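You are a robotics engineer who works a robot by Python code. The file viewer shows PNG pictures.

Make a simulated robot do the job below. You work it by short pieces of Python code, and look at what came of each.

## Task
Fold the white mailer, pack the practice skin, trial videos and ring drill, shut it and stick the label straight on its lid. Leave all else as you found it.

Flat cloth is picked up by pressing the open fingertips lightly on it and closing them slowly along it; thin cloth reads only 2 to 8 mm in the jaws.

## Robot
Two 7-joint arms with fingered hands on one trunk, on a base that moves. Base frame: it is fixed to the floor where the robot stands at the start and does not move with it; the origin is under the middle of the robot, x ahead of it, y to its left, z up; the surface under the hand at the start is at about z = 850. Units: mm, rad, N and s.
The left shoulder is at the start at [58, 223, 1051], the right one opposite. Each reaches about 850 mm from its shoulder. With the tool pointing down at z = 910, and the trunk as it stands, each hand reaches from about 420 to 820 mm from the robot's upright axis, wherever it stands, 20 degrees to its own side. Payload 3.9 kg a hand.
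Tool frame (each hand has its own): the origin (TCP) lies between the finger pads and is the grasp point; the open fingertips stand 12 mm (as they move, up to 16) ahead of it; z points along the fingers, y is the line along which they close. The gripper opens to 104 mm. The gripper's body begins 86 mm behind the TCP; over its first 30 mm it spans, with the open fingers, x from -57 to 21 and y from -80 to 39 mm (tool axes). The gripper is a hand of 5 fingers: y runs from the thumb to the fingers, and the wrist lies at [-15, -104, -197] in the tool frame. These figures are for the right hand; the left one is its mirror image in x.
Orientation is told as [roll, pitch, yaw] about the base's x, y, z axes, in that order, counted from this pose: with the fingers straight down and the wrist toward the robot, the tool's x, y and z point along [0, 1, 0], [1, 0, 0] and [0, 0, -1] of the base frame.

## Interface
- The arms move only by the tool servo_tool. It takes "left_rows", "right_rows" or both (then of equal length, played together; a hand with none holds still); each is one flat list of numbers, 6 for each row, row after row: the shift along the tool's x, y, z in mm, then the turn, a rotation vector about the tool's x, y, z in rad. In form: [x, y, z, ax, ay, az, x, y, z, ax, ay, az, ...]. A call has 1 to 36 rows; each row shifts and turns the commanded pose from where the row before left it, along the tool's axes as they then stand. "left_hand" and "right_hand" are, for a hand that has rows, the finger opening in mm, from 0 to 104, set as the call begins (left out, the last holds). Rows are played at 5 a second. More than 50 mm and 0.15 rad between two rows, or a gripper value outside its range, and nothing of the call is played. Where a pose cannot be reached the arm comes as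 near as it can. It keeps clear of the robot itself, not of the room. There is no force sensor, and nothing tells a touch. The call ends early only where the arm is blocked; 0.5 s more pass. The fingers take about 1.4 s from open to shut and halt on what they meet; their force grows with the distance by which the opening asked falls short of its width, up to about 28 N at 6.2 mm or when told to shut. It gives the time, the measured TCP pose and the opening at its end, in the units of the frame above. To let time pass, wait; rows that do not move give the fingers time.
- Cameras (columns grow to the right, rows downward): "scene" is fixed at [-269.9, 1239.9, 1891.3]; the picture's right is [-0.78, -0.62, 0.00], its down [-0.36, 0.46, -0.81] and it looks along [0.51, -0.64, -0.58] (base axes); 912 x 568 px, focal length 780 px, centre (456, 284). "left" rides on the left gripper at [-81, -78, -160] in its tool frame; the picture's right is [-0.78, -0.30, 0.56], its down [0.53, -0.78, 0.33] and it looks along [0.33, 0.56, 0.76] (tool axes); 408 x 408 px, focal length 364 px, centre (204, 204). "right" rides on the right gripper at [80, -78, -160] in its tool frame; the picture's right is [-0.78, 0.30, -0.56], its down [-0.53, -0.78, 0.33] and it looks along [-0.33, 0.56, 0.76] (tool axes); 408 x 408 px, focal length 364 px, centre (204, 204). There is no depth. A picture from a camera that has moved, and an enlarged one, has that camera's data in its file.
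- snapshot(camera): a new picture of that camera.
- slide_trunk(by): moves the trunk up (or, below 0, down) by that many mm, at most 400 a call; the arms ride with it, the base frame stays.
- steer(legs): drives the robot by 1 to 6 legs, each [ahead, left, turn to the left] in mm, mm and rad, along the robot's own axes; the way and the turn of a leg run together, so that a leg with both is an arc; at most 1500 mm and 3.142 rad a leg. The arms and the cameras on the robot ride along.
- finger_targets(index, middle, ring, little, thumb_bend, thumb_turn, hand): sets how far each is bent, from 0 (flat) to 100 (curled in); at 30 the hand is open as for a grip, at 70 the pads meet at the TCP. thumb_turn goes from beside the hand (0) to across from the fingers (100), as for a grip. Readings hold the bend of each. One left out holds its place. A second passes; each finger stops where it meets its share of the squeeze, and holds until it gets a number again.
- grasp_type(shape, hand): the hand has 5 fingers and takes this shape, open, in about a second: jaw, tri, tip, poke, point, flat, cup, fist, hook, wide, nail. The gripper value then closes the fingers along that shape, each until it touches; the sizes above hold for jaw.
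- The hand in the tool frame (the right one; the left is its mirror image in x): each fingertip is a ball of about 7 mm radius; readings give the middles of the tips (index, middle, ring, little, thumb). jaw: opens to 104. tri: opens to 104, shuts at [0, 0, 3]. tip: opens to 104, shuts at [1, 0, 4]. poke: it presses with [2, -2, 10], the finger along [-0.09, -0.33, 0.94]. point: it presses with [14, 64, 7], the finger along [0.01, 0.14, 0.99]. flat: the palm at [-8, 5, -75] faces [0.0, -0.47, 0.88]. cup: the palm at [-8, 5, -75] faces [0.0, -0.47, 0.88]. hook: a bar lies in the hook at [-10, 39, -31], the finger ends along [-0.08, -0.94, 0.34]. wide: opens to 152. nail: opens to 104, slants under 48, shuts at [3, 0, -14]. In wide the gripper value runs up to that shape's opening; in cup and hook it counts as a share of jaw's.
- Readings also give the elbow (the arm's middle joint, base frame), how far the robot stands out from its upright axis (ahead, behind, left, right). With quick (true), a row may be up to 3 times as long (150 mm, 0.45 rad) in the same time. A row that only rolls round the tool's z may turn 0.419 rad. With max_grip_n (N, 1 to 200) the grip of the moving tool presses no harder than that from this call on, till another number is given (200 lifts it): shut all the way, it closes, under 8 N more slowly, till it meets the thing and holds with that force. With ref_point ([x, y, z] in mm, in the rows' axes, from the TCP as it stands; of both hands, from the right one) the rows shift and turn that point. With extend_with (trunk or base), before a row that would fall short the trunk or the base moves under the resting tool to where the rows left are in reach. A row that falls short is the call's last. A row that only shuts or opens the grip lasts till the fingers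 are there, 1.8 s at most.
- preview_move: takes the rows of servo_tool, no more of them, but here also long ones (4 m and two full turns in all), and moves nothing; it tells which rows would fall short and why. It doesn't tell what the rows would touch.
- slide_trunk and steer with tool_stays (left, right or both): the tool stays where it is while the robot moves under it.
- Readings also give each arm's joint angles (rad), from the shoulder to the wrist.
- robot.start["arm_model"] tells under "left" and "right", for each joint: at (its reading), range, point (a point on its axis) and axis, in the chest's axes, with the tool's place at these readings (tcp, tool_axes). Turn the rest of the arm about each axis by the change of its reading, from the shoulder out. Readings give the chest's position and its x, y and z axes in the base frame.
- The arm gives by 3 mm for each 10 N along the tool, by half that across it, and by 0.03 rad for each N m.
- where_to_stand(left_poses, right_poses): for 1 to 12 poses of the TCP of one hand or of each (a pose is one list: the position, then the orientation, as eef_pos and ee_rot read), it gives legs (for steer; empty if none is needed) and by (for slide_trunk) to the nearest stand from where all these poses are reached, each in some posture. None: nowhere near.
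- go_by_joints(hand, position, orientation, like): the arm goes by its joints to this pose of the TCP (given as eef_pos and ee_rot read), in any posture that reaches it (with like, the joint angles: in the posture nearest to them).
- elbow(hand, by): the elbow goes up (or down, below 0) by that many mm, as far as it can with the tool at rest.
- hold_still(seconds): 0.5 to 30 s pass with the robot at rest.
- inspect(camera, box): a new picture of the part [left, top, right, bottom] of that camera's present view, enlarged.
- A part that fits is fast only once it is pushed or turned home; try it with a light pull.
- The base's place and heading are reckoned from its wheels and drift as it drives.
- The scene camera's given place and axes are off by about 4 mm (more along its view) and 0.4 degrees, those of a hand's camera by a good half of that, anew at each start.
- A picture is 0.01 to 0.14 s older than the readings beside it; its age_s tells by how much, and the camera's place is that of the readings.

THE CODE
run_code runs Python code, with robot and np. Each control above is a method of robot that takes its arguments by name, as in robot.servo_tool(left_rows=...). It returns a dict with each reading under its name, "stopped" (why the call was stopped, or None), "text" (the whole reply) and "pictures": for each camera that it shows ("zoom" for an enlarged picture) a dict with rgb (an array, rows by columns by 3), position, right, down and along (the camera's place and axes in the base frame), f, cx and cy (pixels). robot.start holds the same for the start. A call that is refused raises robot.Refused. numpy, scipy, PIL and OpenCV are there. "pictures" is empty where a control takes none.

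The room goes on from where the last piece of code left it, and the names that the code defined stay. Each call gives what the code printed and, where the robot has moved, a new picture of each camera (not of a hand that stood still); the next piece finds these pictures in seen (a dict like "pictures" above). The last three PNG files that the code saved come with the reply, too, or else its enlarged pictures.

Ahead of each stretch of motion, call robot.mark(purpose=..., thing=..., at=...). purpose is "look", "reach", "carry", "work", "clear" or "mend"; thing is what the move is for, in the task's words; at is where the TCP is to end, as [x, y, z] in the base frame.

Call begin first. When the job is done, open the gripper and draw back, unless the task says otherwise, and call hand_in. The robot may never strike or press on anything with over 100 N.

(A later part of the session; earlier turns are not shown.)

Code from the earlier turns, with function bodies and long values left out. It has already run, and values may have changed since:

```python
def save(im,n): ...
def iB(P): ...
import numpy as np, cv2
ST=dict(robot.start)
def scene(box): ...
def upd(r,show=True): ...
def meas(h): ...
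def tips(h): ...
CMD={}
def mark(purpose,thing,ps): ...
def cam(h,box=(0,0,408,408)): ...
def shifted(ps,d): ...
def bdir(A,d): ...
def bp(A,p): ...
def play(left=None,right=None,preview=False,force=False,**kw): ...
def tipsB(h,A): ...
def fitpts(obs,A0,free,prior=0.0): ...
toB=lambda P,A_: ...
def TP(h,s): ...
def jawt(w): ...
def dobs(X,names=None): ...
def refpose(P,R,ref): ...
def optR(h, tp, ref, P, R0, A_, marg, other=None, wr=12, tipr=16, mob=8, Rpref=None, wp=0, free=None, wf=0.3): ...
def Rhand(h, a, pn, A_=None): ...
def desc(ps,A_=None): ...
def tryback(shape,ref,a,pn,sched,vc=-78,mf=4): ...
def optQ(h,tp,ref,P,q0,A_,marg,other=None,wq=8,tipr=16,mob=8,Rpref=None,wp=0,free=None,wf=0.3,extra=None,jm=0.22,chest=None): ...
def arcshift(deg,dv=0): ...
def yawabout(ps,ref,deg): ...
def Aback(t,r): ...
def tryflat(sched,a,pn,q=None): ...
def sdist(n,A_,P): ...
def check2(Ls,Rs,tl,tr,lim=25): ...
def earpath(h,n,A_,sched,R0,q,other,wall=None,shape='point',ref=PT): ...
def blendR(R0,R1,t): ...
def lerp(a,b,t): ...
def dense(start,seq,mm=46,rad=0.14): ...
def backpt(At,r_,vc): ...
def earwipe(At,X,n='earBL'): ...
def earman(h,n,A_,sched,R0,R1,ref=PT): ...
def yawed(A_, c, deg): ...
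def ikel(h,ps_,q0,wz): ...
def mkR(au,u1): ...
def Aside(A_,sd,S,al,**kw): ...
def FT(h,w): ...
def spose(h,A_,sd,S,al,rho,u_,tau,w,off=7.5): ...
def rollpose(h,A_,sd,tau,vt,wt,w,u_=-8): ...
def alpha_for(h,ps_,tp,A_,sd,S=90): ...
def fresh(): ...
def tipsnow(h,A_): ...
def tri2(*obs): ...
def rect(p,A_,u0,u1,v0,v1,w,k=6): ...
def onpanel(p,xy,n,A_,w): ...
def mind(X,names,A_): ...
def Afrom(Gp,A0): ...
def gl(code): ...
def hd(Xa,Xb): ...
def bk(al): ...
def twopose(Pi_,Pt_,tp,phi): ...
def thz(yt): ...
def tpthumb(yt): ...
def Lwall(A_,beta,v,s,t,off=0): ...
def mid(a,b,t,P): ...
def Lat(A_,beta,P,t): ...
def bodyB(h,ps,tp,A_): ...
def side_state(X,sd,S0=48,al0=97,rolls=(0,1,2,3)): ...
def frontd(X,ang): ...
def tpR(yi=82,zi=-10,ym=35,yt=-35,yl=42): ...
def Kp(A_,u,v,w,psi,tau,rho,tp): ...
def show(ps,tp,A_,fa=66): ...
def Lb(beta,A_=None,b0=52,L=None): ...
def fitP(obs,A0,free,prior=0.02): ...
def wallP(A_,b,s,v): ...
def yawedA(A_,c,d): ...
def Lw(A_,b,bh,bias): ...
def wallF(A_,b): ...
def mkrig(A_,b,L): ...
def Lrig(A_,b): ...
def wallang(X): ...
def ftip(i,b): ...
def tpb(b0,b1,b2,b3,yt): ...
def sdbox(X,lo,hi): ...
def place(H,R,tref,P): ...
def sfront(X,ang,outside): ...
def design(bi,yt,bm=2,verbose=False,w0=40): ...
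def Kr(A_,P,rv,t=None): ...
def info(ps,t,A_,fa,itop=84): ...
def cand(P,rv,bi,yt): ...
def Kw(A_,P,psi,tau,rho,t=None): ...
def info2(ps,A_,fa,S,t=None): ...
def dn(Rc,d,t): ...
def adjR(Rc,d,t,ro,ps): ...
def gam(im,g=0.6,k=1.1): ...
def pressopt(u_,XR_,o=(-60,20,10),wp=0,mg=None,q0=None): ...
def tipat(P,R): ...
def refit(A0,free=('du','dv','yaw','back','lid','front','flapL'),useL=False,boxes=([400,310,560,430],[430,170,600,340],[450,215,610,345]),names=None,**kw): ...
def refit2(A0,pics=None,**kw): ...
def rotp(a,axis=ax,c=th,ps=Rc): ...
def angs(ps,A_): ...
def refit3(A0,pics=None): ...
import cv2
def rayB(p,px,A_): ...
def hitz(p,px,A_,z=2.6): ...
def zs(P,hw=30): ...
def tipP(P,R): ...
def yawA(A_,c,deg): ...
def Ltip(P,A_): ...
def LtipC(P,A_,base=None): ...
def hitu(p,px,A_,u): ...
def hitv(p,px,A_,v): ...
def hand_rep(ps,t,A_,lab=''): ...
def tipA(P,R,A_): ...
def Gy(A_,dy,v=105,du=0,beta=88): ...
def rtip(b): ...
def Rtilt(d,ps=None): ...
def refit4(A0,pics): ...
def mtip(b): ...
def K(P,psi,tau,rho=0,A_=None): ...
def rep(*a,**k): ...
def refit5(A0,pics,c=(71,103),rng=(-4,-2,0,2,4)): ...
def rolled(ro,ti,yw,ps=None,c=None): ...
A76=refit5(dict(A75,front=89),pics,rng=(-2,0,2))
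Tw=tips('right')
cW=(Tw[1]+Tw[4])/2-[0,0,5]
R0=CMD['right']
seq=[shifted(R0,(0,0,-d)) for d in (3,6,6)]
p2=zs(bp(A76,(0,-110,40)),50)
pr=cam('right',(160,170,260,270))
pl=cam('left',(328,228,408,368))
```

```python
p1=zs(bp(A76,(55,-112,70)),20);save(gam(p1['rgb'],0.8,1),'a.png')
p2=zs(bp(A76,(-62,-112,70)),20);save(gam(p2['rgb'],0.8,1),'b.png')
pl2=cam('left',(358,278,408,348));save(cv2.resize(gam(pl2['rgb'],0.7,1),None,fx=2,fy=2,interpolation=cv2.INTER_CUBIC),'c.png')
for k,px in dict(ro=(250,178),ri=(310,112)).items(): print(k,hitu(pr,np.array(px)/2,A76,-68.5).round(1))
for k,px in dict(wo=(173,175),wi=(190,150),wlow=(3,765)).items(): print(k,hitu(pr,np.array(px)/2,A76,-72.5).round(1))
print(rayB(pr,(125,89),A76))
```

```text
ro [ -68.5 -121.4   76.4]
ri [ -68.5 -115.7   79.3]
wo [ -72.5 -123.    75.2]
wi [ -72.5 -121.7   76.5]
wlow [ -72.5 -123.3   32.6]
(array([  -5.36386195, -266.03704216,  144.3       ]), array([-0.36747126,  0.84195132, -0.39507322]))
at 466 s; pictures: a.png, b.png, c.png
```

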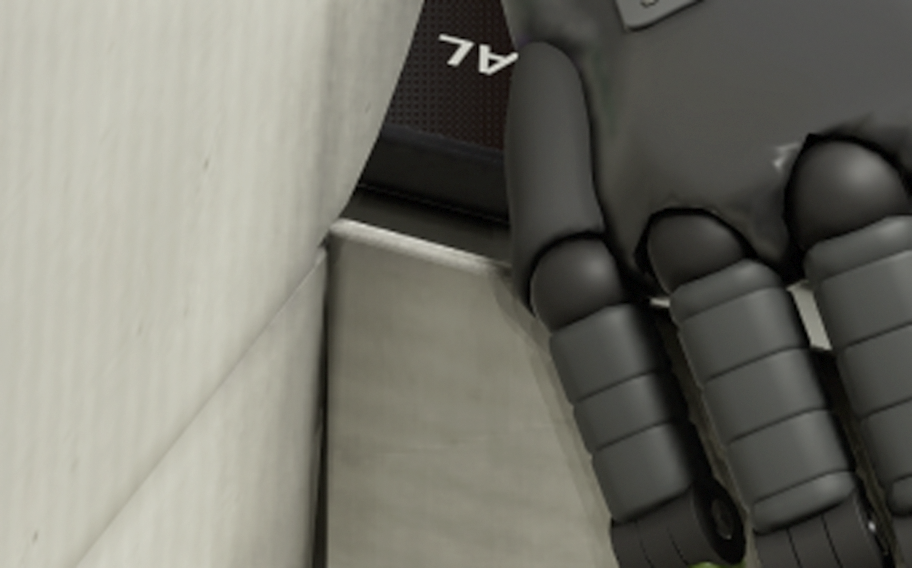

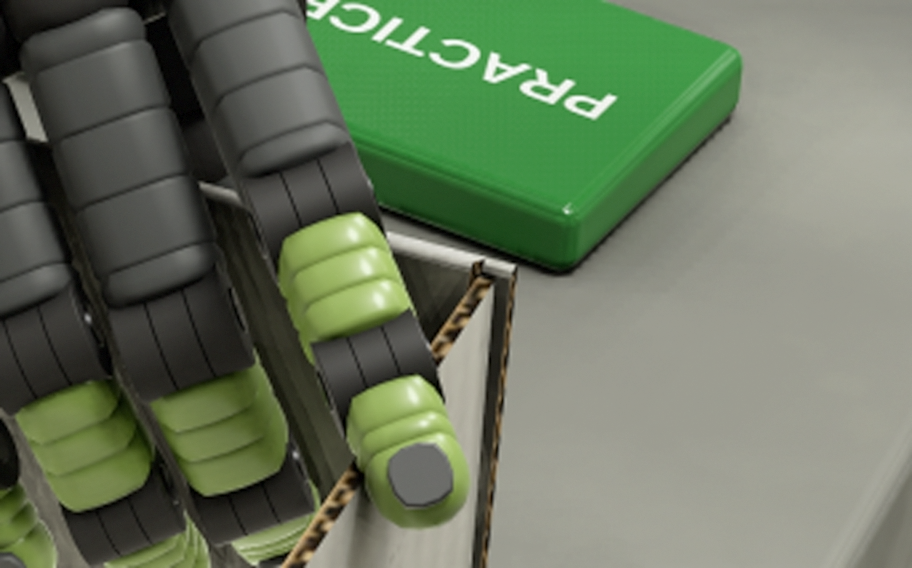

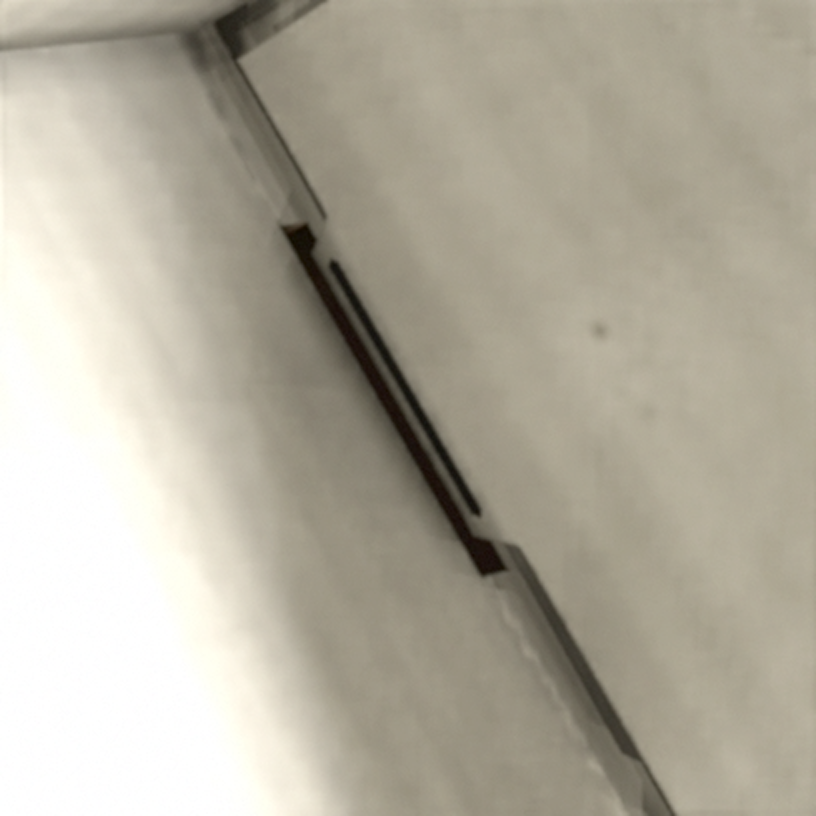

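```python
R0=CMD['right'];cW=iB(R0[0])
seq=[shifted(rolled(a,0,0,ps=R0,c=cW),(0,0,d)) for a,d in ((2,1),(4,2),(4,2))]
mark('work','white mailer',seq[-1])
r=play(right=seq)
print(ST['right_fingertips'],ST['right_bend'],tipsB('right',A76))
hand_rep(meas('right'),np.array(ST['right_fingertips'],float),A76)
p2=zs(bp(A76,(0,-110,40)),50);save(gam(p2['rgb']),'c.png')
pr=cam('right',(160,160,260,260));save(cv2.resize(gam(pr['rgb']),None,fx=2,fy=2,interpolation=cv2.INTER_CUBIC),'b.png')
pl2=cam('left',(358,278,408,348));save(cv2.resize(gam(pl2['rgb'],0.7,1),None,fx=2,fy=2,interpolation=cv2.INTER_CUBIC),'a.png')
```

```text
NOTE ["right joints allow a turn about the tool's z of: [4.189, -0.175]"]
t 466.8
left [ 6.7 38.2 54.6] fingers 0.0  err [-2.3 -0.9  3.8] [ 0.  -0.2  0.2] q [ 1.13  0.89 -1.59  1.55 -0.06  0.23  2.6 ] elb [-304.  402.  236.]
right [-113.8 -179.9   33.5] fingers 66.3  err [ 1.1 -0.7  7.5] [ 1.  -3.   1.1] q [ 0.97  0.43 -0.98  0.91  2.2  -1.86 -1.36] elb [-247. -408.  168.]
[[10.4, 67.0, -0.8], [-11.2, 3.9, 0.1], [-27.6, 11.0, 0.7], [-45.7, 20.2, -9.3], [0.3, -14.5, 4.2]] [24.0, 72.0, 68.0, 59.0, 68.0, 100.0] [[-79, -64, 75], [-48, -104, 31], [-38, -90, 28], [-20, -76, 33], [-55, -123, 23]]
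 edge [14, 3, 1, -3, 39, -9] near [  28. -114.   82.   15.    5.] | outer [-1, -6] flap 8 back 24 front [-1, 12, 25, 43] ik 0.0 [ 1.   0.5 -1.1  0.9  2.3 -1.8 -1.4] [[-79, -64, 75], [-48, -104, 31], [-38, -90, 28], [-20, -76, 33], [-55, -123, 23]]
at 467 s; pictures: scene, c.png, b.png, a.png
```

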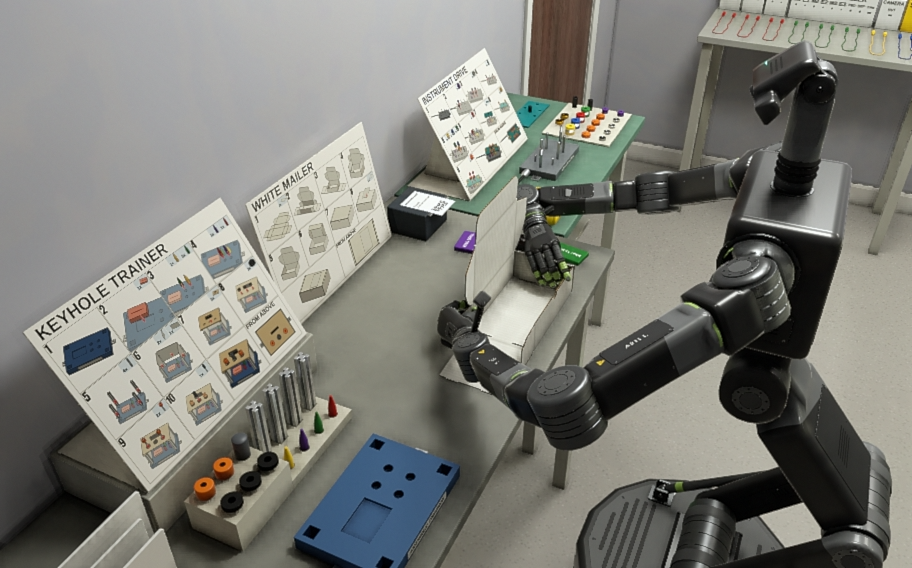

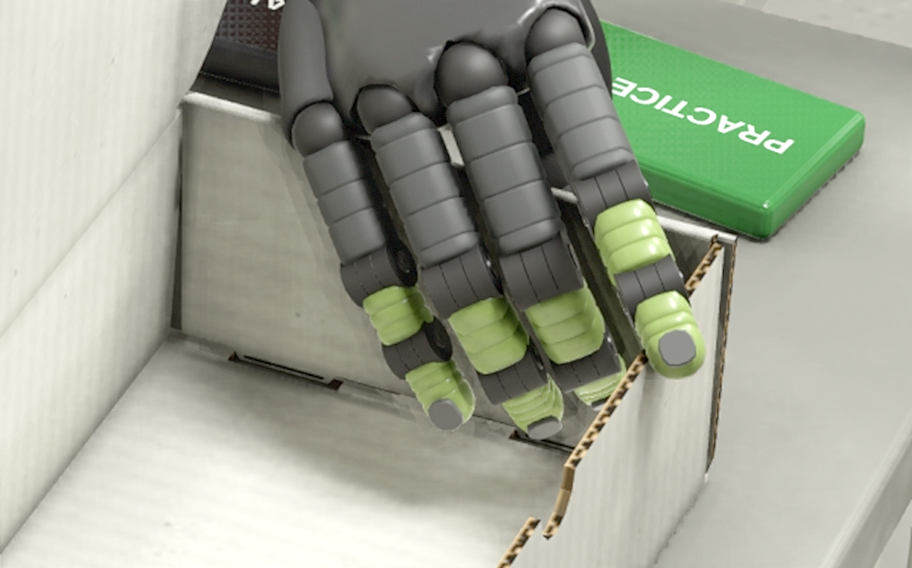

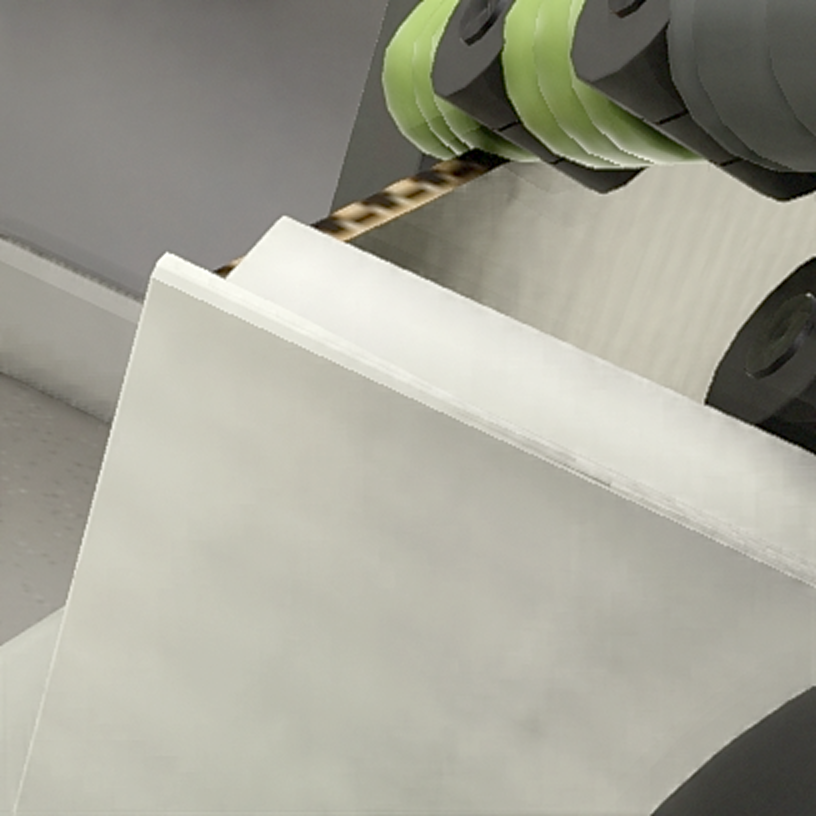

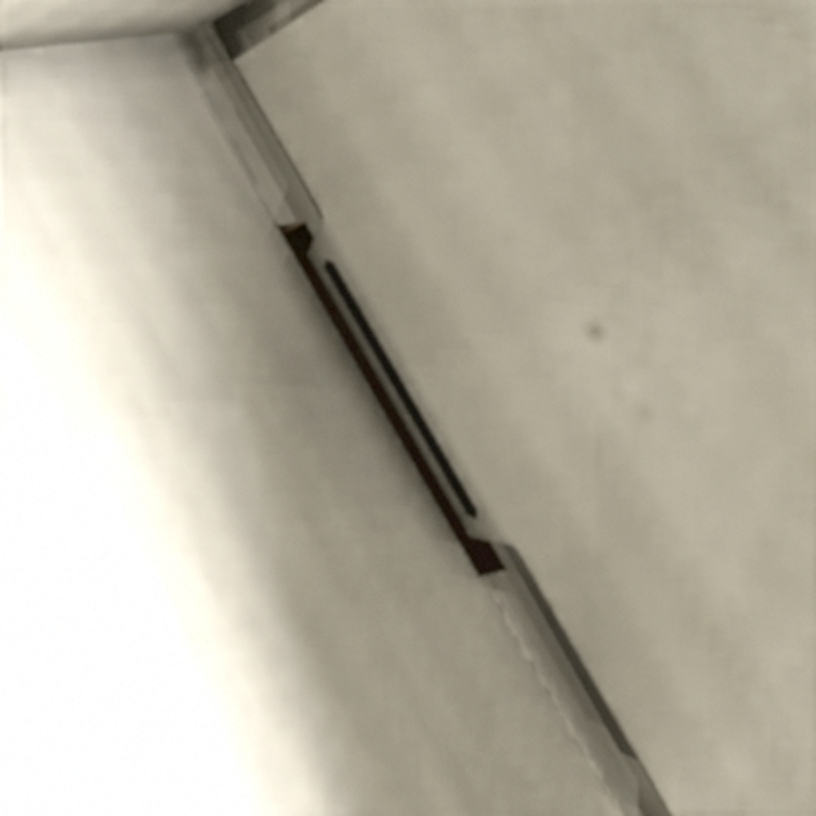

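```python
L0=CMD['left'];d=bdir(A76,(1,0,0))
mark('work','white mailer',shifted(L0,d*3.5))
play(left=[shifted(L0,d*2),shifted(L0,d*3.5)])
pics=[scene([405,160,585,330]),scene([470,240,600,345]),scene([400,300,530,420])]
A77=refit5(dict(A76,back=89.5),pics,rng=(0,))
p2=zs(bp(A76,(0,-110,40)),50);save(gam(p2['rgb']),'c.png')
pl2=cam('left',(348,278,408,348));save(cv2.resize(gam(pl2['rgb'],0.7,1),None,fx=2,fy=2,interpolation=cv2.INTER_CUBIC),'a.png')
```

```text
NOTE ["left joints allow a turn about the tool's z of: [1.571, -0.698]"]
t 467.6
left [ 9.3 38.2 53.4] fingers 0.0  err [-3.2 -0.8  2.6] [ 0.1 -0.3  0. ] q [ 1.13  0.88 -1.6   1.54 -0.06  0.24  2.6 ] elb [-302.  400.  237.]
right [-113.9 -181.6   33. ] fingers 66.2  err [ 1.1 -2.3  7. ] [ 0.9 -2.9  0.9] q [ 0.97  0.43 -0.98  0.91  2.2  -1.85 -1.36] elb [-243. -410.  170.]
{'du': -55.5, 'dv': -67.0, 'yaw': -1.4, 'back': 92.2, 'lid': -1.0, 'front': 90.4, 'flapL': 9.2} n 487 inl 426 med 0.29
at 468 s; pictures: scene, c.png, a.png
```

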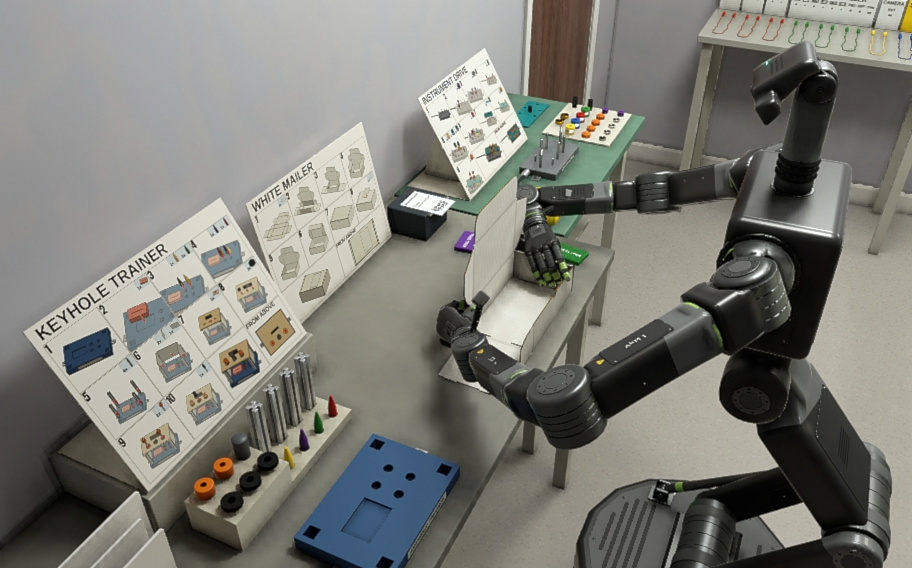

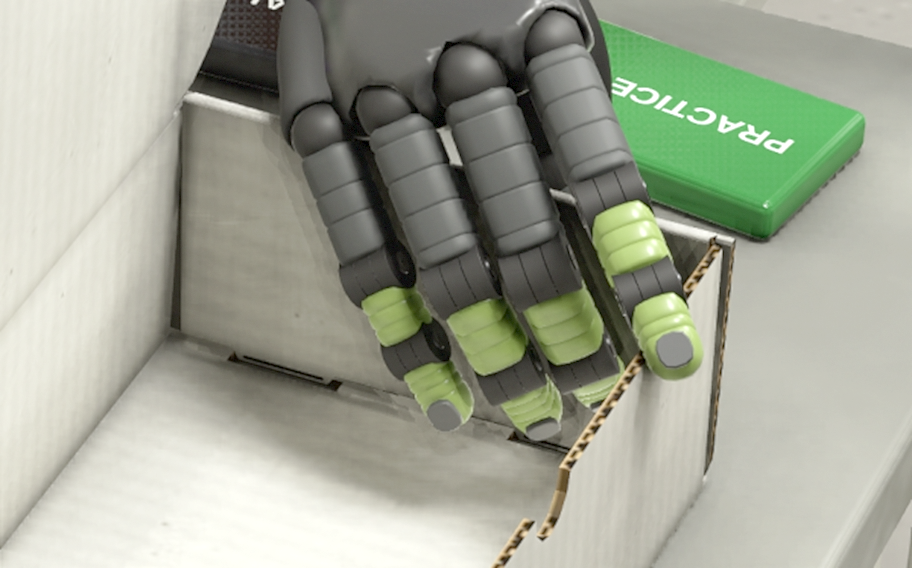

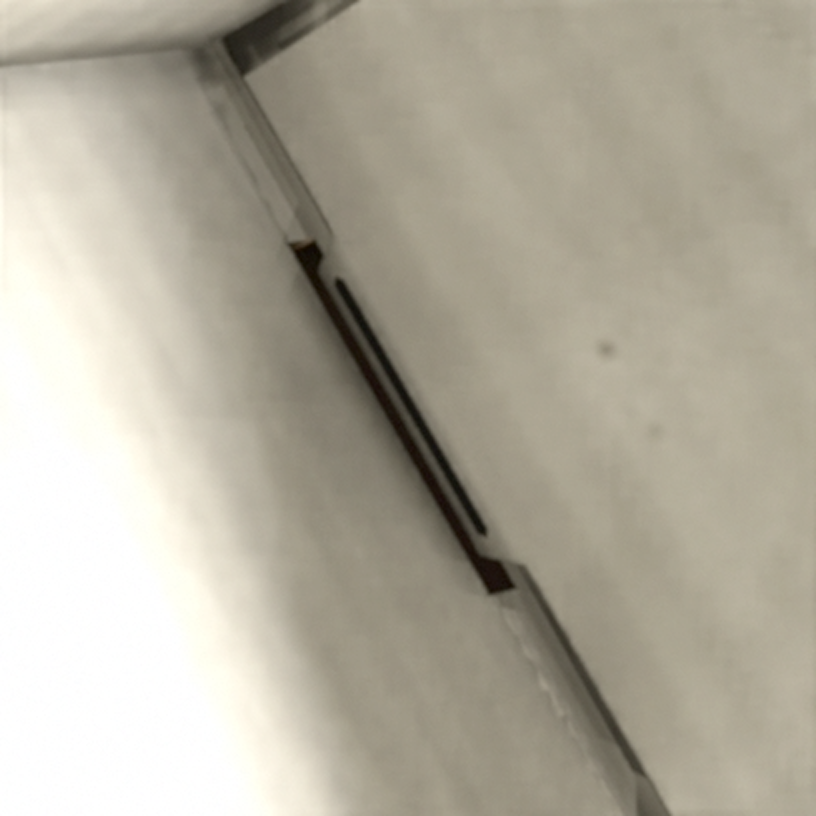

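```python
R0=CMD['right'];cW=iB(meas('right')[0])
Rup=shifted(rolled(-5.5,0,0,ps=R0,c=iB(R0[0])),(0,0,7))
mark('work','white mailer',Rup)
play(right=[lerp(R0,Rup,0.5),Rup])
print(ST['right_fingertips'],ST['right_bend'])
pl1=cam('left',(348,278,408,348))
r=robot.finger_targets(hand='right',middle=71.5);upd(r,False)
print(ST['right_fingertips'],ST['right_bend'])
pics=[scene([405,160,585,330]),scene([470,240,600,345]),scene([400,300,530,420])]
A77=refit5(dict(A76,back=90),pics,rng=(0,));print(tipsB('right',A77))
p2=zs(bp(A76,(0,-110,40)),50);save(gam(p2['rgb']),'c.png')
pl2=cam('left',(348,278,408,348));save(cv2.resize(np.hstack([gam(pl1['rgb'],0.7,1),gam(pl2['rgb'],0.7,1)]),None,fx=1.5,fy=1.5,interpolation=cv2.INTER_CUBIC),'a.png')
```

```text
NOTE ["right joints allow a turn about the tool's z of: [4.363, -0.349]"]
t 468.4
left [11.8 38.8 53.1] fingers 0.0  err [-0.7 -0.2  2.3] [-0.2 -0.2  0.1] q [ 1.13  0.89 -1.6   1.54 -0.06  0.24  2.6 ] elb [-302.  402.  238.]
right [-114.1 -180.3   33.3] fingers 66.1  err [ 0.8 -1.   0.3] [ 0.6 -0.2  0.8] q [ 0.96  0.47 -0.97  1.    2.18 -1.81 -1.35] elb [-249. -419.  168.]
[[9.1, 66.9, -1.1], [-11.6, 5.0, 0.8], [-27.6, 11.0, 0.7], [-45.7, 20.2, -9.3], [0.2, -12.6, 3.8]] [24.0, 72.0, 68.0, 59.0, 68.0, 100.0]
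[[7.8, 66.4, -0.6], [-10.8, 9.9, 4.1], [-27.6, 11.0, 0.7], [-45.7, 20.2, -9.3], [1.1, -11.7, 3.2]] [24.0, 69.0, 68.0, 59.0, 67.0, 100.0]
{'du': -55.7, 'dv': -66.6, 'yaw': -1.8, 'back': 90.3, 'lid': -0.5, 'front': 90.5, 'flapL': 9.3} n 488 inl 418 med 0.29
[[-79, -66, 72], [-52, -101, 32], [-37, -93, 29], [-20, -79, 34], [-55, -125, 26]]
at 470 s; pictures: scene, c.png, a.png
```

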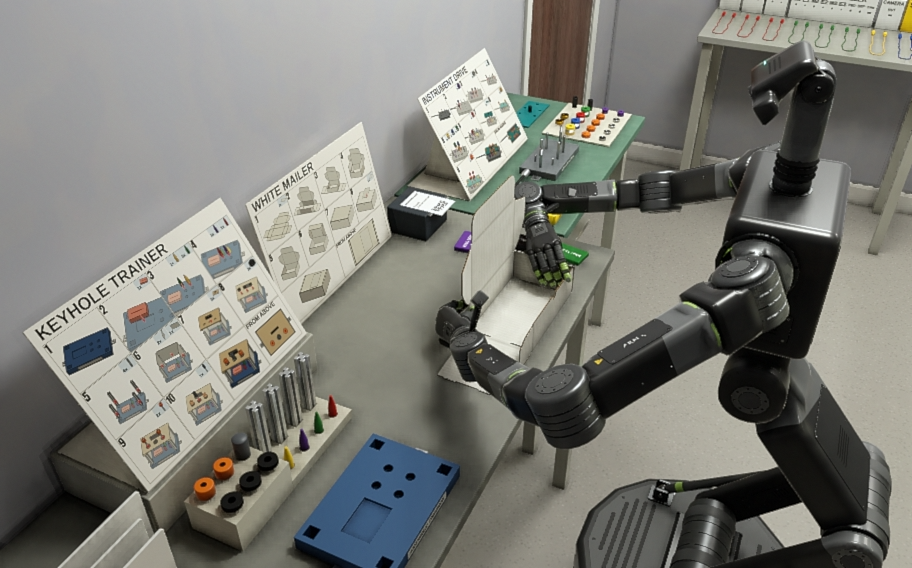

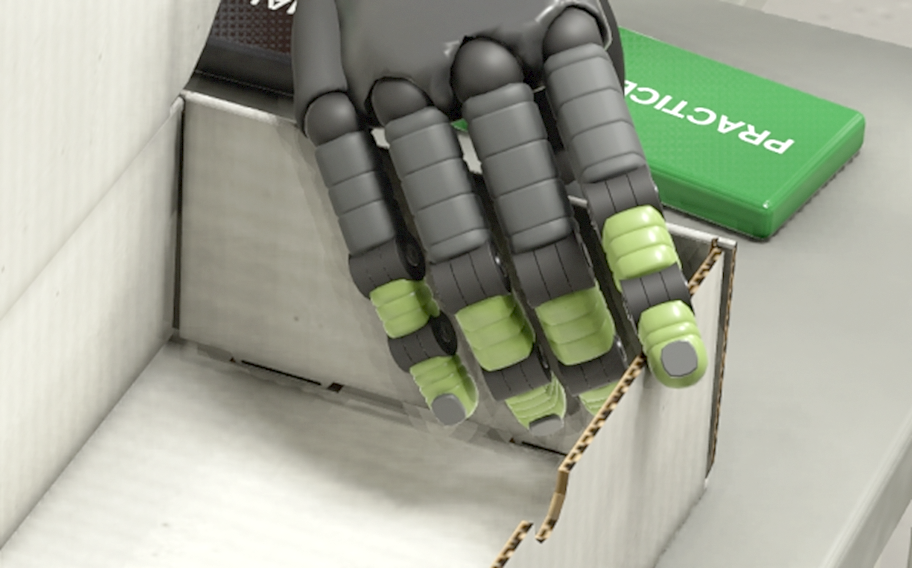

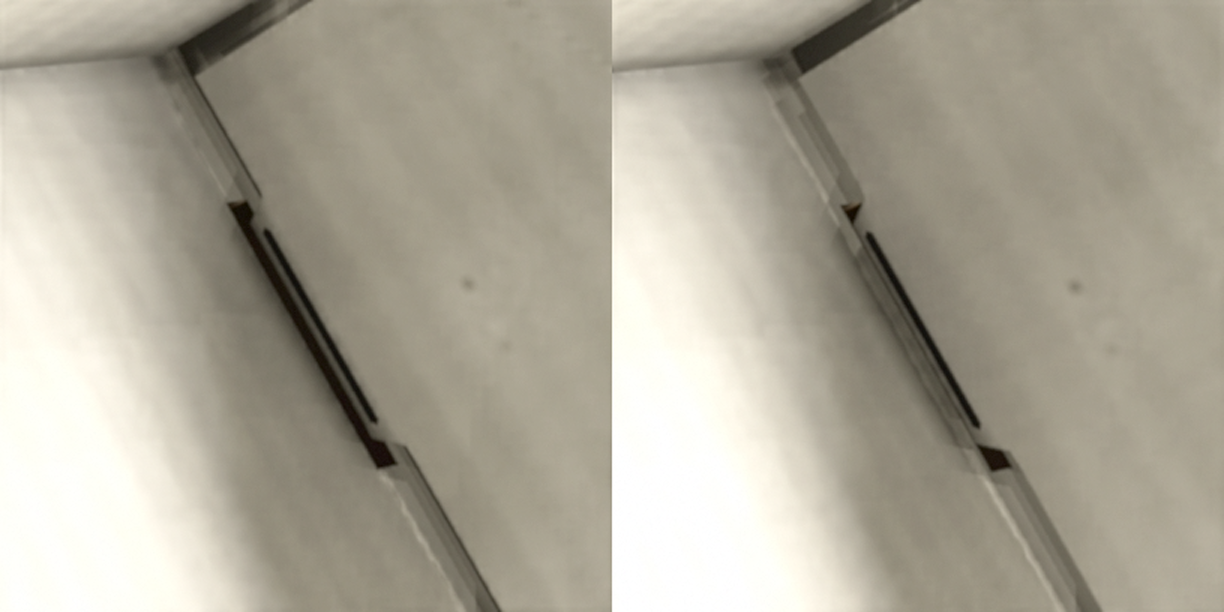

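```python
Rup=CMD['right']
Rdn=shifted(rolled(4.5,0,0,ps=Rup,c=iB(Rup[0])),(0,0,-4.5))
mark('work','white mailer',Rdn)
play(right=[lerp(Rup,Rdn,0.5),Rdn,Rdn])
print(ST['right_fingertips'],ST['right_bend'])
p2=zs(bp(A76,(0,-110,40)),50);save(gam(p2['rgb']),'c.png')
pl3=cam('left',(348,278,408,348));save(cv2.resize(np.hstack([gam(pl2['rgb'],0.7,1),gam(pl3['rgb'],0.7,1)]),None,fx=1.5,fy=1.5,interpolation=cv2.INTER_CUBIC),'a.png')
pr=cam('right',(160,160,260,260));save(gam(pr['rgb']),'b.png')
```

```text
NOTE ["right joints allow a turn about the tool's z of: [4.189, -0.175]"]
t 470.7
left [10.6 39.9 54.7] fingers 0.0  err [-1.9  0.8  3.9] [ 0.  -0.3  0.1] q [ 1.13  0.88 -1.6   1.53 -0.06  0.24  2.6 ] elb [-302.  400.  237.]
right [-114.3 -178.3   36.4] fingers 65.8  err [0.7 0.9 7.9] [ 1.1 -1.5  0.6] q [ 0.96  0.43 -0.97  0.91  2.2  -1.85 -1.35] elb [-247. -406.  168.]
[[8.9, 65.3, 0.2], [-12.5, 4.6, 2.9], [-27.6, 11.0, 0.7], [-45.7, 20.2, -9.3], [-1.1, -14.6, 3.8]] [24.0, 71.0, 68.0, 59.0, 65.0, 100.0]
at 471 s; pictures: scene, right, c.png, a.png, b.png
```

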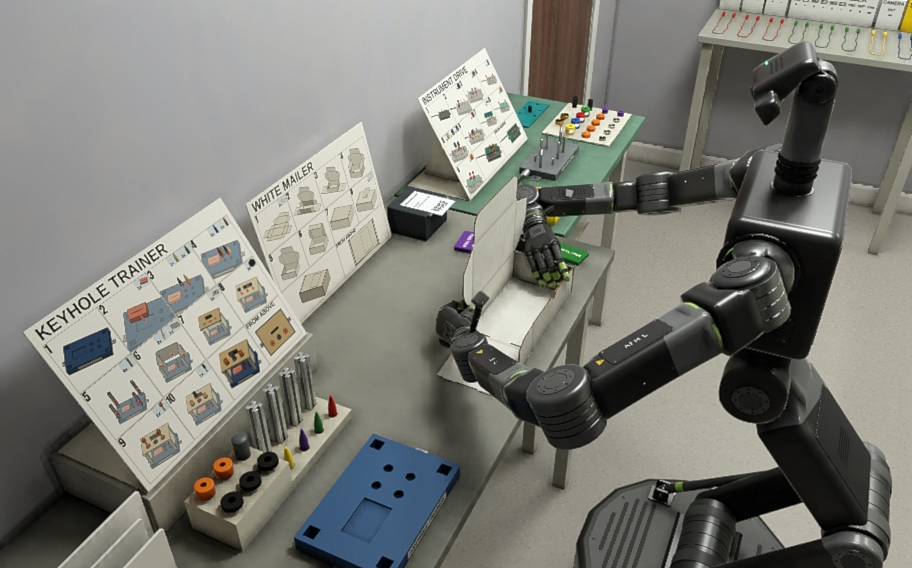

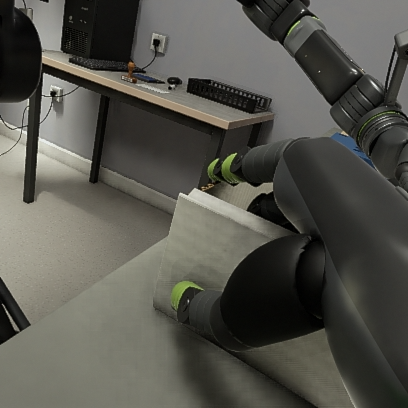

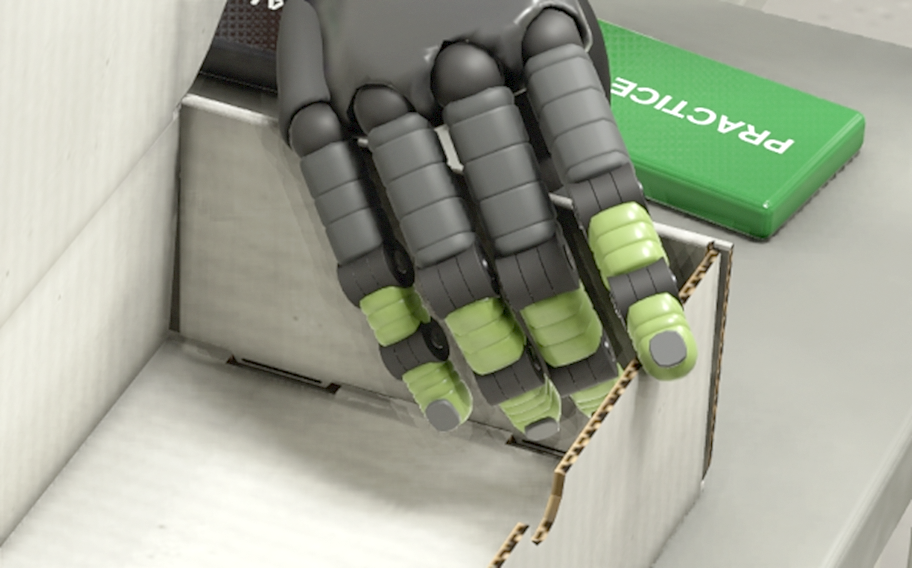

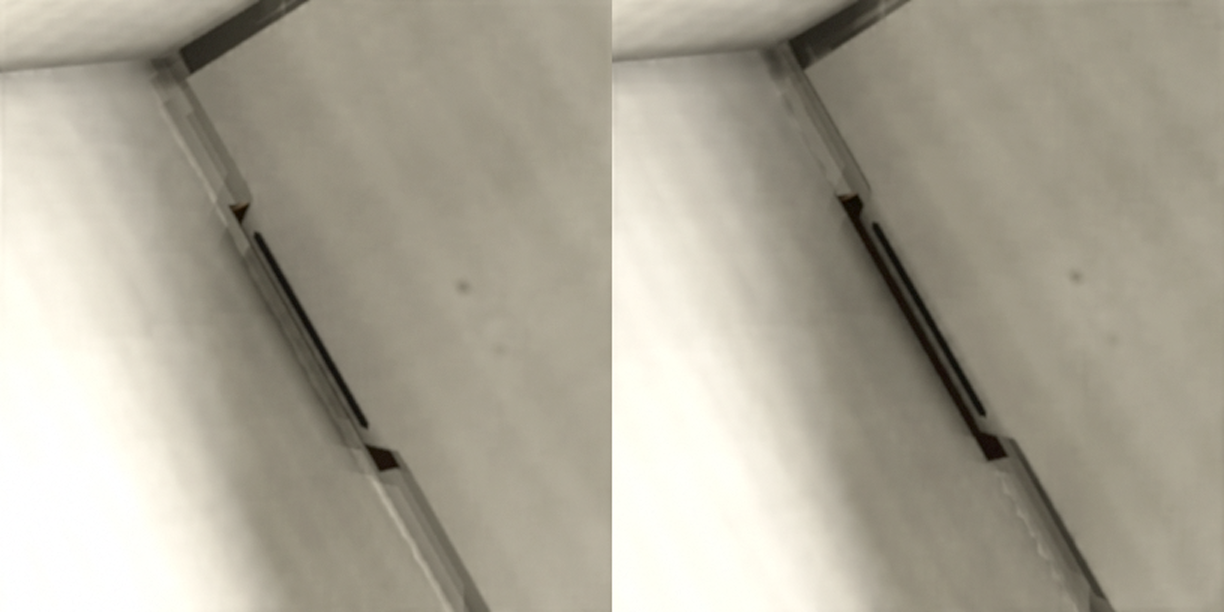

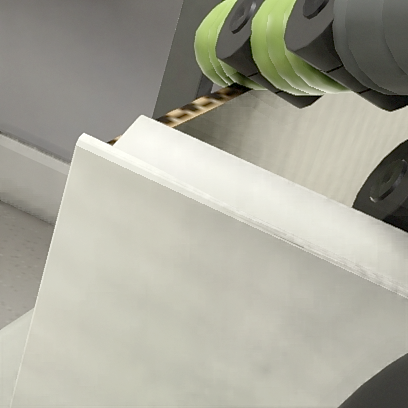

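```python
def look_tab(prev=None,box=(348,278,408,348)):
    p=cam('left',box);ims=[gam(x['rgb'],0.7,1) for x in ([prev] if prev is not None else [])+[p]]
    save(cv2.resize(np.hstack(ims),None,fx=1.5,fy=1.5,interpolation=cv2.INTER_CUBIC),'a.png');return p
R0=CMD['right']
Rd2=shifted(rolled(2.2,0,0,ps=R0,c=iB(R0[0])),bdir(A77,(0,-1,-4.5)))
mark('work','white mailer',Rd2)
play(right=[lerp(R0,Rd2,0.5),Rd2,Rd2])
print(ST['right_fingertips'],ST['right_bend'])
p2=zs(bp(A76,(0,-110,40)),50);save(gam(p2['rgb']),'c.png')
pl4=look_tab(pl3)
pr=cam('right',(160,160,260,260));save(gam(pr['rgb']),'b.png')
```

```text
NOTE ["right joints allow a turn about the tool's z of: [4.014, -0.175]"]
t 471.7
left [10.4 39.8 54.8] fingers 0.0  err [-2.1  0.8  4. ] [-0.  -0.4  0.3] q [ 1.13  0.88 -1.6   1.53 -0.06  0.24  2.6 ] elb [-302.  400.  237.]
right [-113.2 -178.9   33.2] fingers 64.5  err [1.8 1.4 9.2] [ 1.3 -3.7  1. ] q [ 0.97  0.42 -0.97  0.88  2.2  -1.87 -1.37] elb [-244. -402.  168.]
[[9.0, 66.8, -1.0], [-9.9, 7.0, 3.2], [-27.6, 11.0, 0.7], [-45.7, 20.2, -9.3], [0.7, -11.0, 3.6]] [23.0, 70.0, 68.0, 59.0, 69.0, 100.0]
at 472 s; pictures: scene, c.png, a.png, b.png
```

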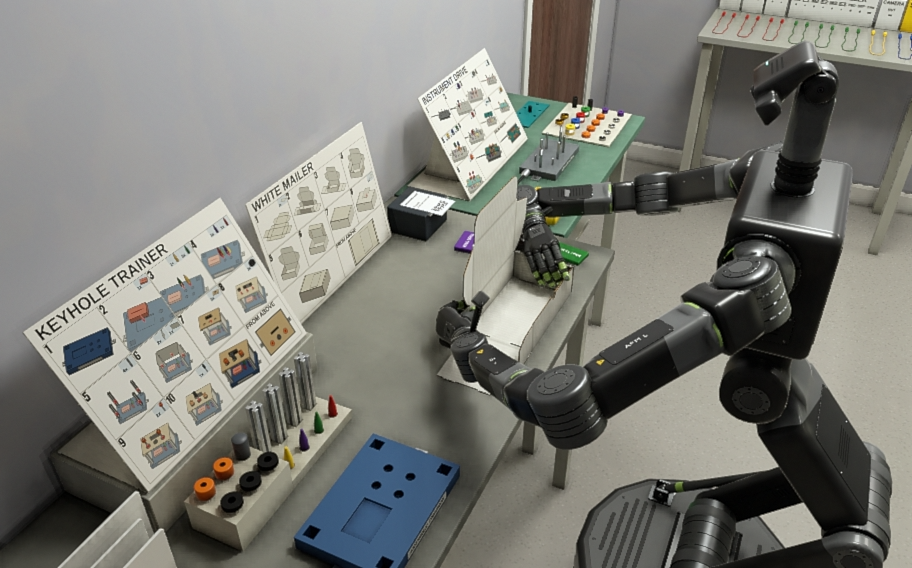

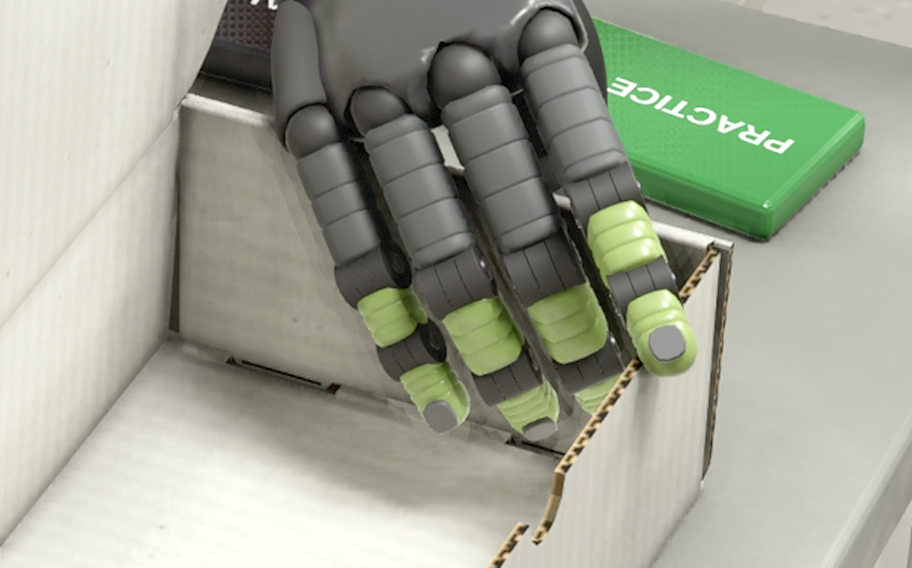

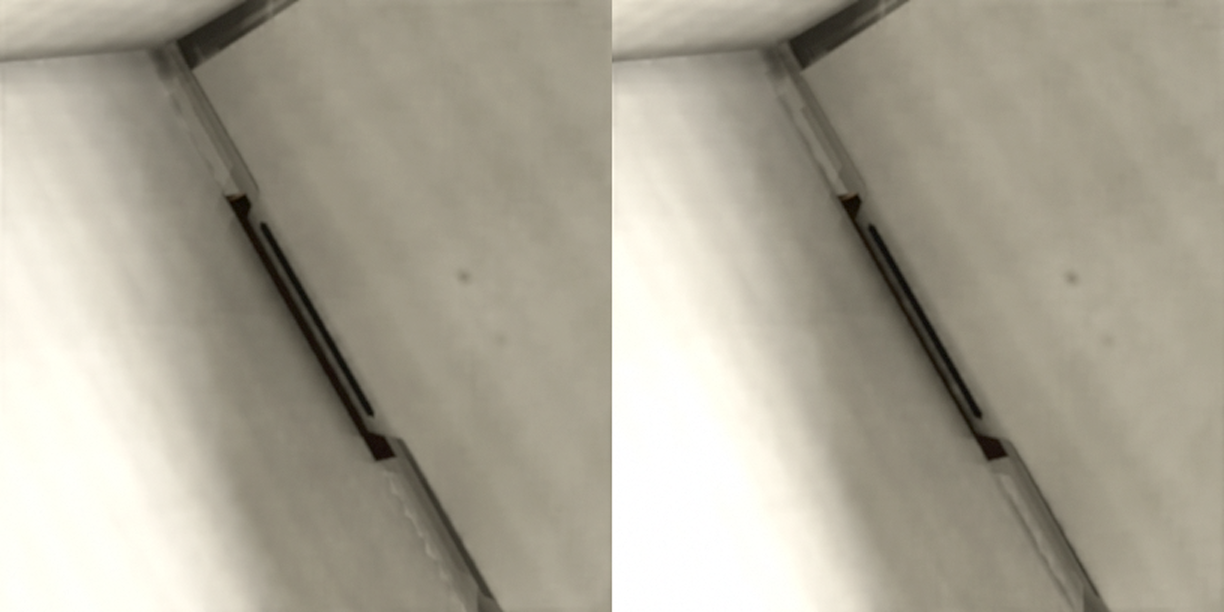

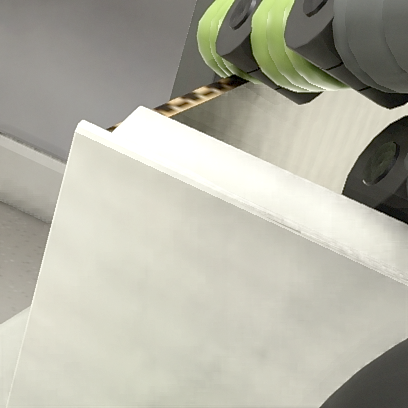

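```python
R0=CMD['right']
Rd3=shifted(rolled(1.5,0,0,ps=R0,c=iB(R0[0])),bdir(A77,(0,-0.5,-5)))
mark('work','white mailer',Rd3)
play(right=[lerp(R0,Rd3,0.5),Rd3,Rd3])
print(ST['right_fingertips'],ST['right_bend'])
p2=zs(bp(A76,(0,-110,40)),50);save(gam(p2['rgb']),'c.png')
pl5=look_tab(pl4)
pr=cam('right',(160,160,260,260));save(cv2.resize(gam(pr['rgb'],0.8,1),None,fx=2,fy=2,interpolation=cv2.INTER_CUBIC),'b.png')
```

```text
NOTE ["right joints allow a turn about the tool's z of: [4.014, -0.175]"]
t 472.4
left [10.1 40.  54.9] fingers 0.0  err [-2.4  1.   4.1] [ 0.  -0.4  0.3] q [ 1.13  0.88 -1.6   1.53 -0.06  0.24  2.6 ] elb [-301.  401.  238.]
right [-112.6 -178.8   33. ] fingers 64.5  err [ 2.4  2.  14. ] [ 1.7 -5.1  1.2] q [ 0.98  0.4  -0.97  0.85  2.2  -1.88 -1.38] elb [-241. -402.  167.]
[[9.0, 66.8, -1.0], [-10.6, 6.3, 2.5], [-27.6, 11.0, 0.7], [-45.7, 20.2, -9.3], [0.7, -11.0, 3.6]] [23.0, 71.0, 68.0, 59.0, 69.0, 100.0]
at 472 s; pictures: scene, c.png, a.png, b.png
```

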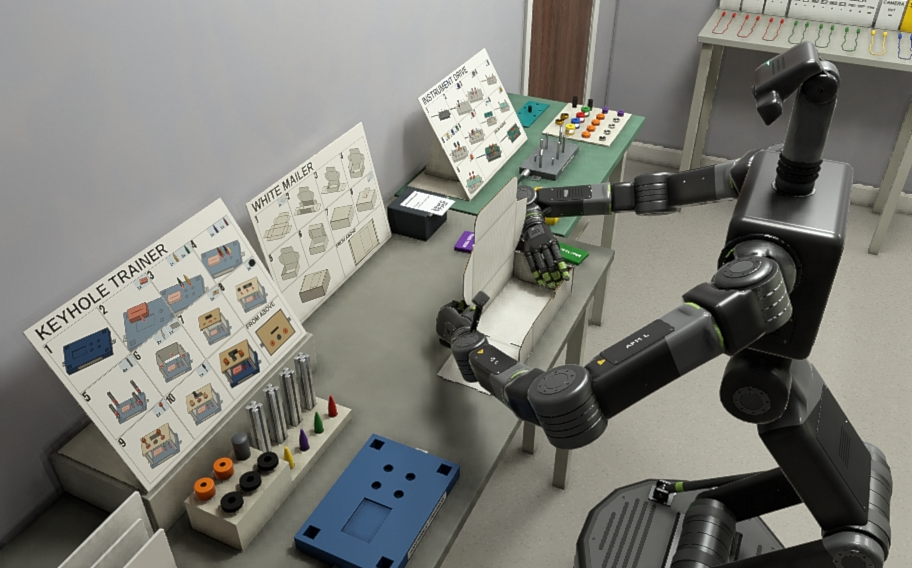

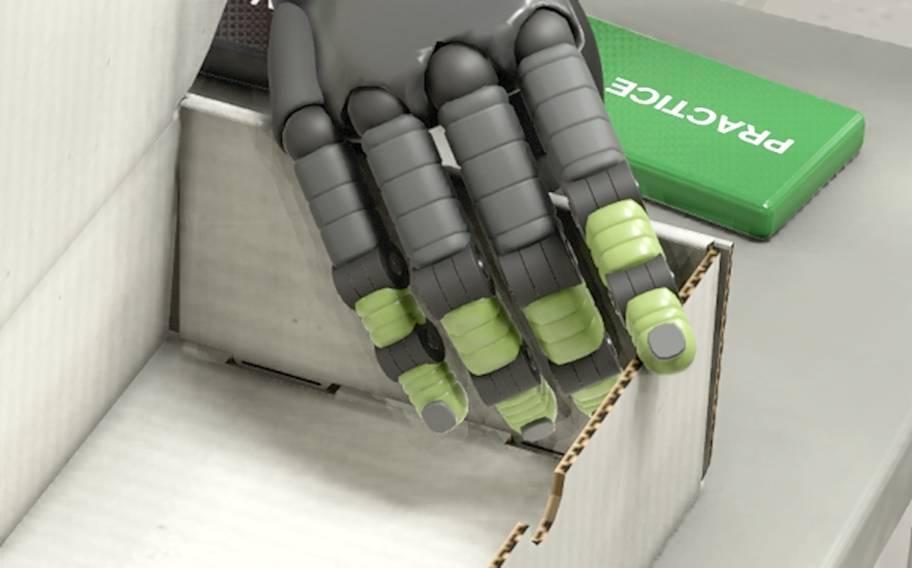

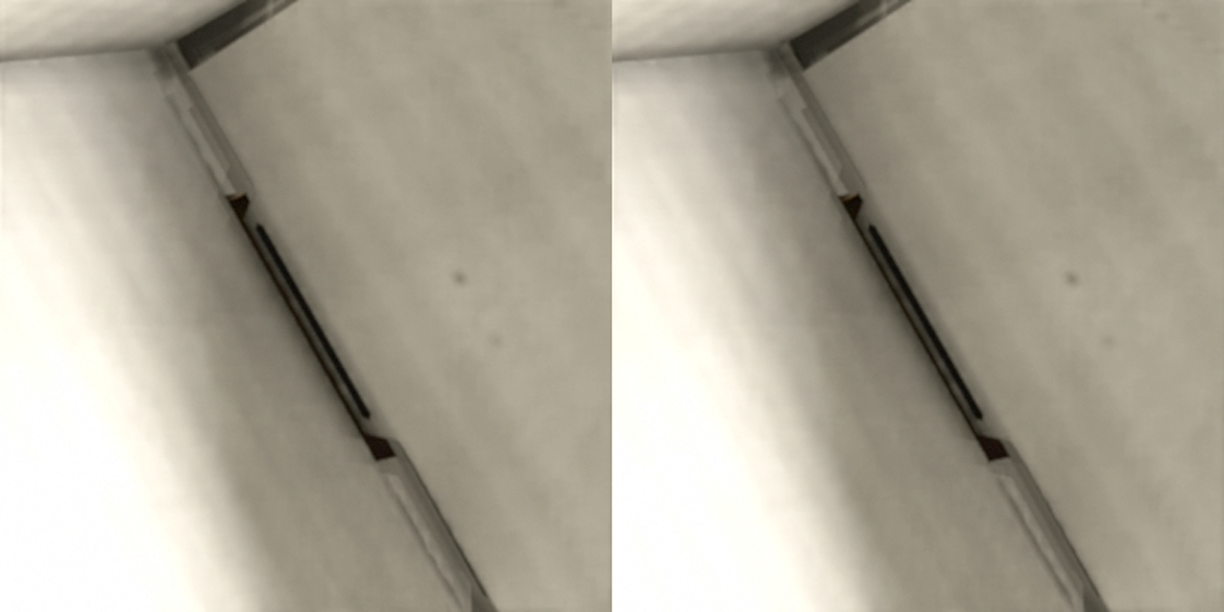

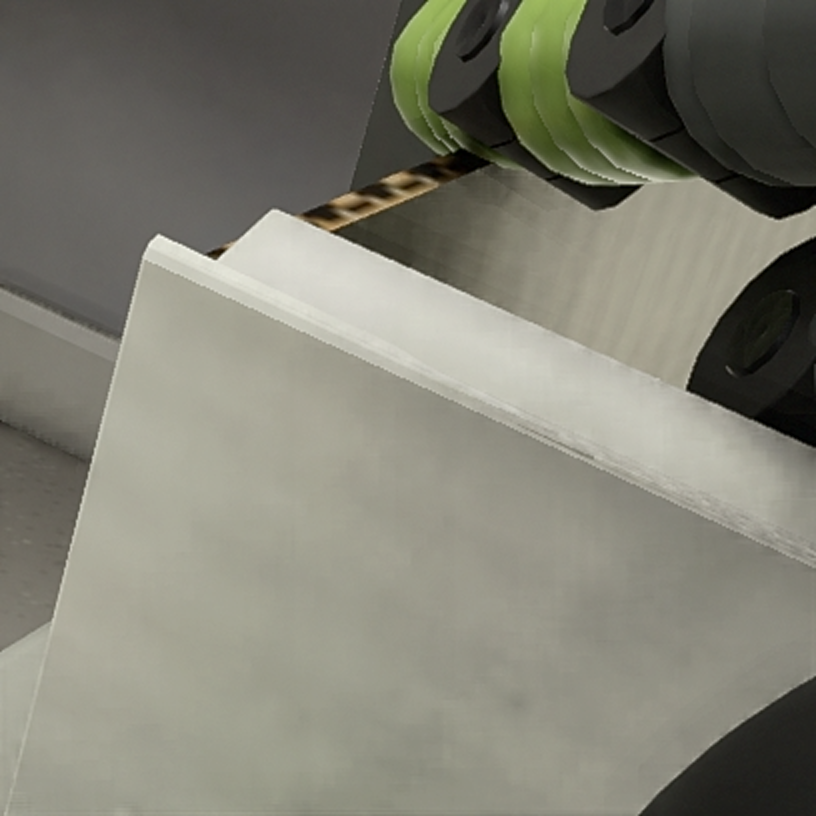

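```python
for k,px in dict(ro=(221,262),ri=(273,208)).items(): print(k,hitu(pr,np.array(px)/2,A77,-68.5).round(2))
for k,px in dict(wo=(142,259),wi=(159,235),wlow=(8,815)).items(): print(k,hitu(pr,np.array(px)/2,A77,-72.5).round(2))
pL=cam('left',(362,282,402,340));pS=zs(bp(A77,(37,-110,4)),12)
save(cv2.resize(gam(pL['rgb'],0.6,1.1),None,fx=2,fy=2,interpolation=cv2.INTER_CUBIC),'a.png');save(gam(pS['rgb'],0.55,1.1),'c.png')
Rd1=Rdn
play(right=[Rd2,Rd1])
pL2=cam('left',(362,282,402,340))
save(cv2.resize(gam(pL2['rgb'],0.6,1.1),None,fx=2,fy=2,interpolation=cv2.INTER_CUBIC),'b.png')
```

```text
ro [ -68.5  -121.67   75.18]
ri [ -68.5  -116.61   77.63]
wo [ -72.5  -123.87   74.19]
wi [ -72.5  -122.5    75.45]
wlow [ -72.5  -123.41   34.4 ]
NOTE ["right joints allow a turn about the tool's z of: [4.189, -0.175]"]
t 473.3
left [10.7 40.  54.8] fingers 0.0  err [-1.8  0.9  4. ] [-0.  -0.4  0.1] q [ 1.13  0.89 -1.6   1.54 -0.06  0.24  2.6 ] elb [-303.  398.  241.]
right [-112.9 -178.2   34.8] fingers 68.1  err [2.  1.1 6.3] [ 1.2 -1.8  0.8] q [ 0.96  0.43 -0.96  0.91  2.19 -1.86 -1.35] elb [-247. -407.  163.]
at 473 s; pictures: scene, right, a.png, c.png, b.png
```

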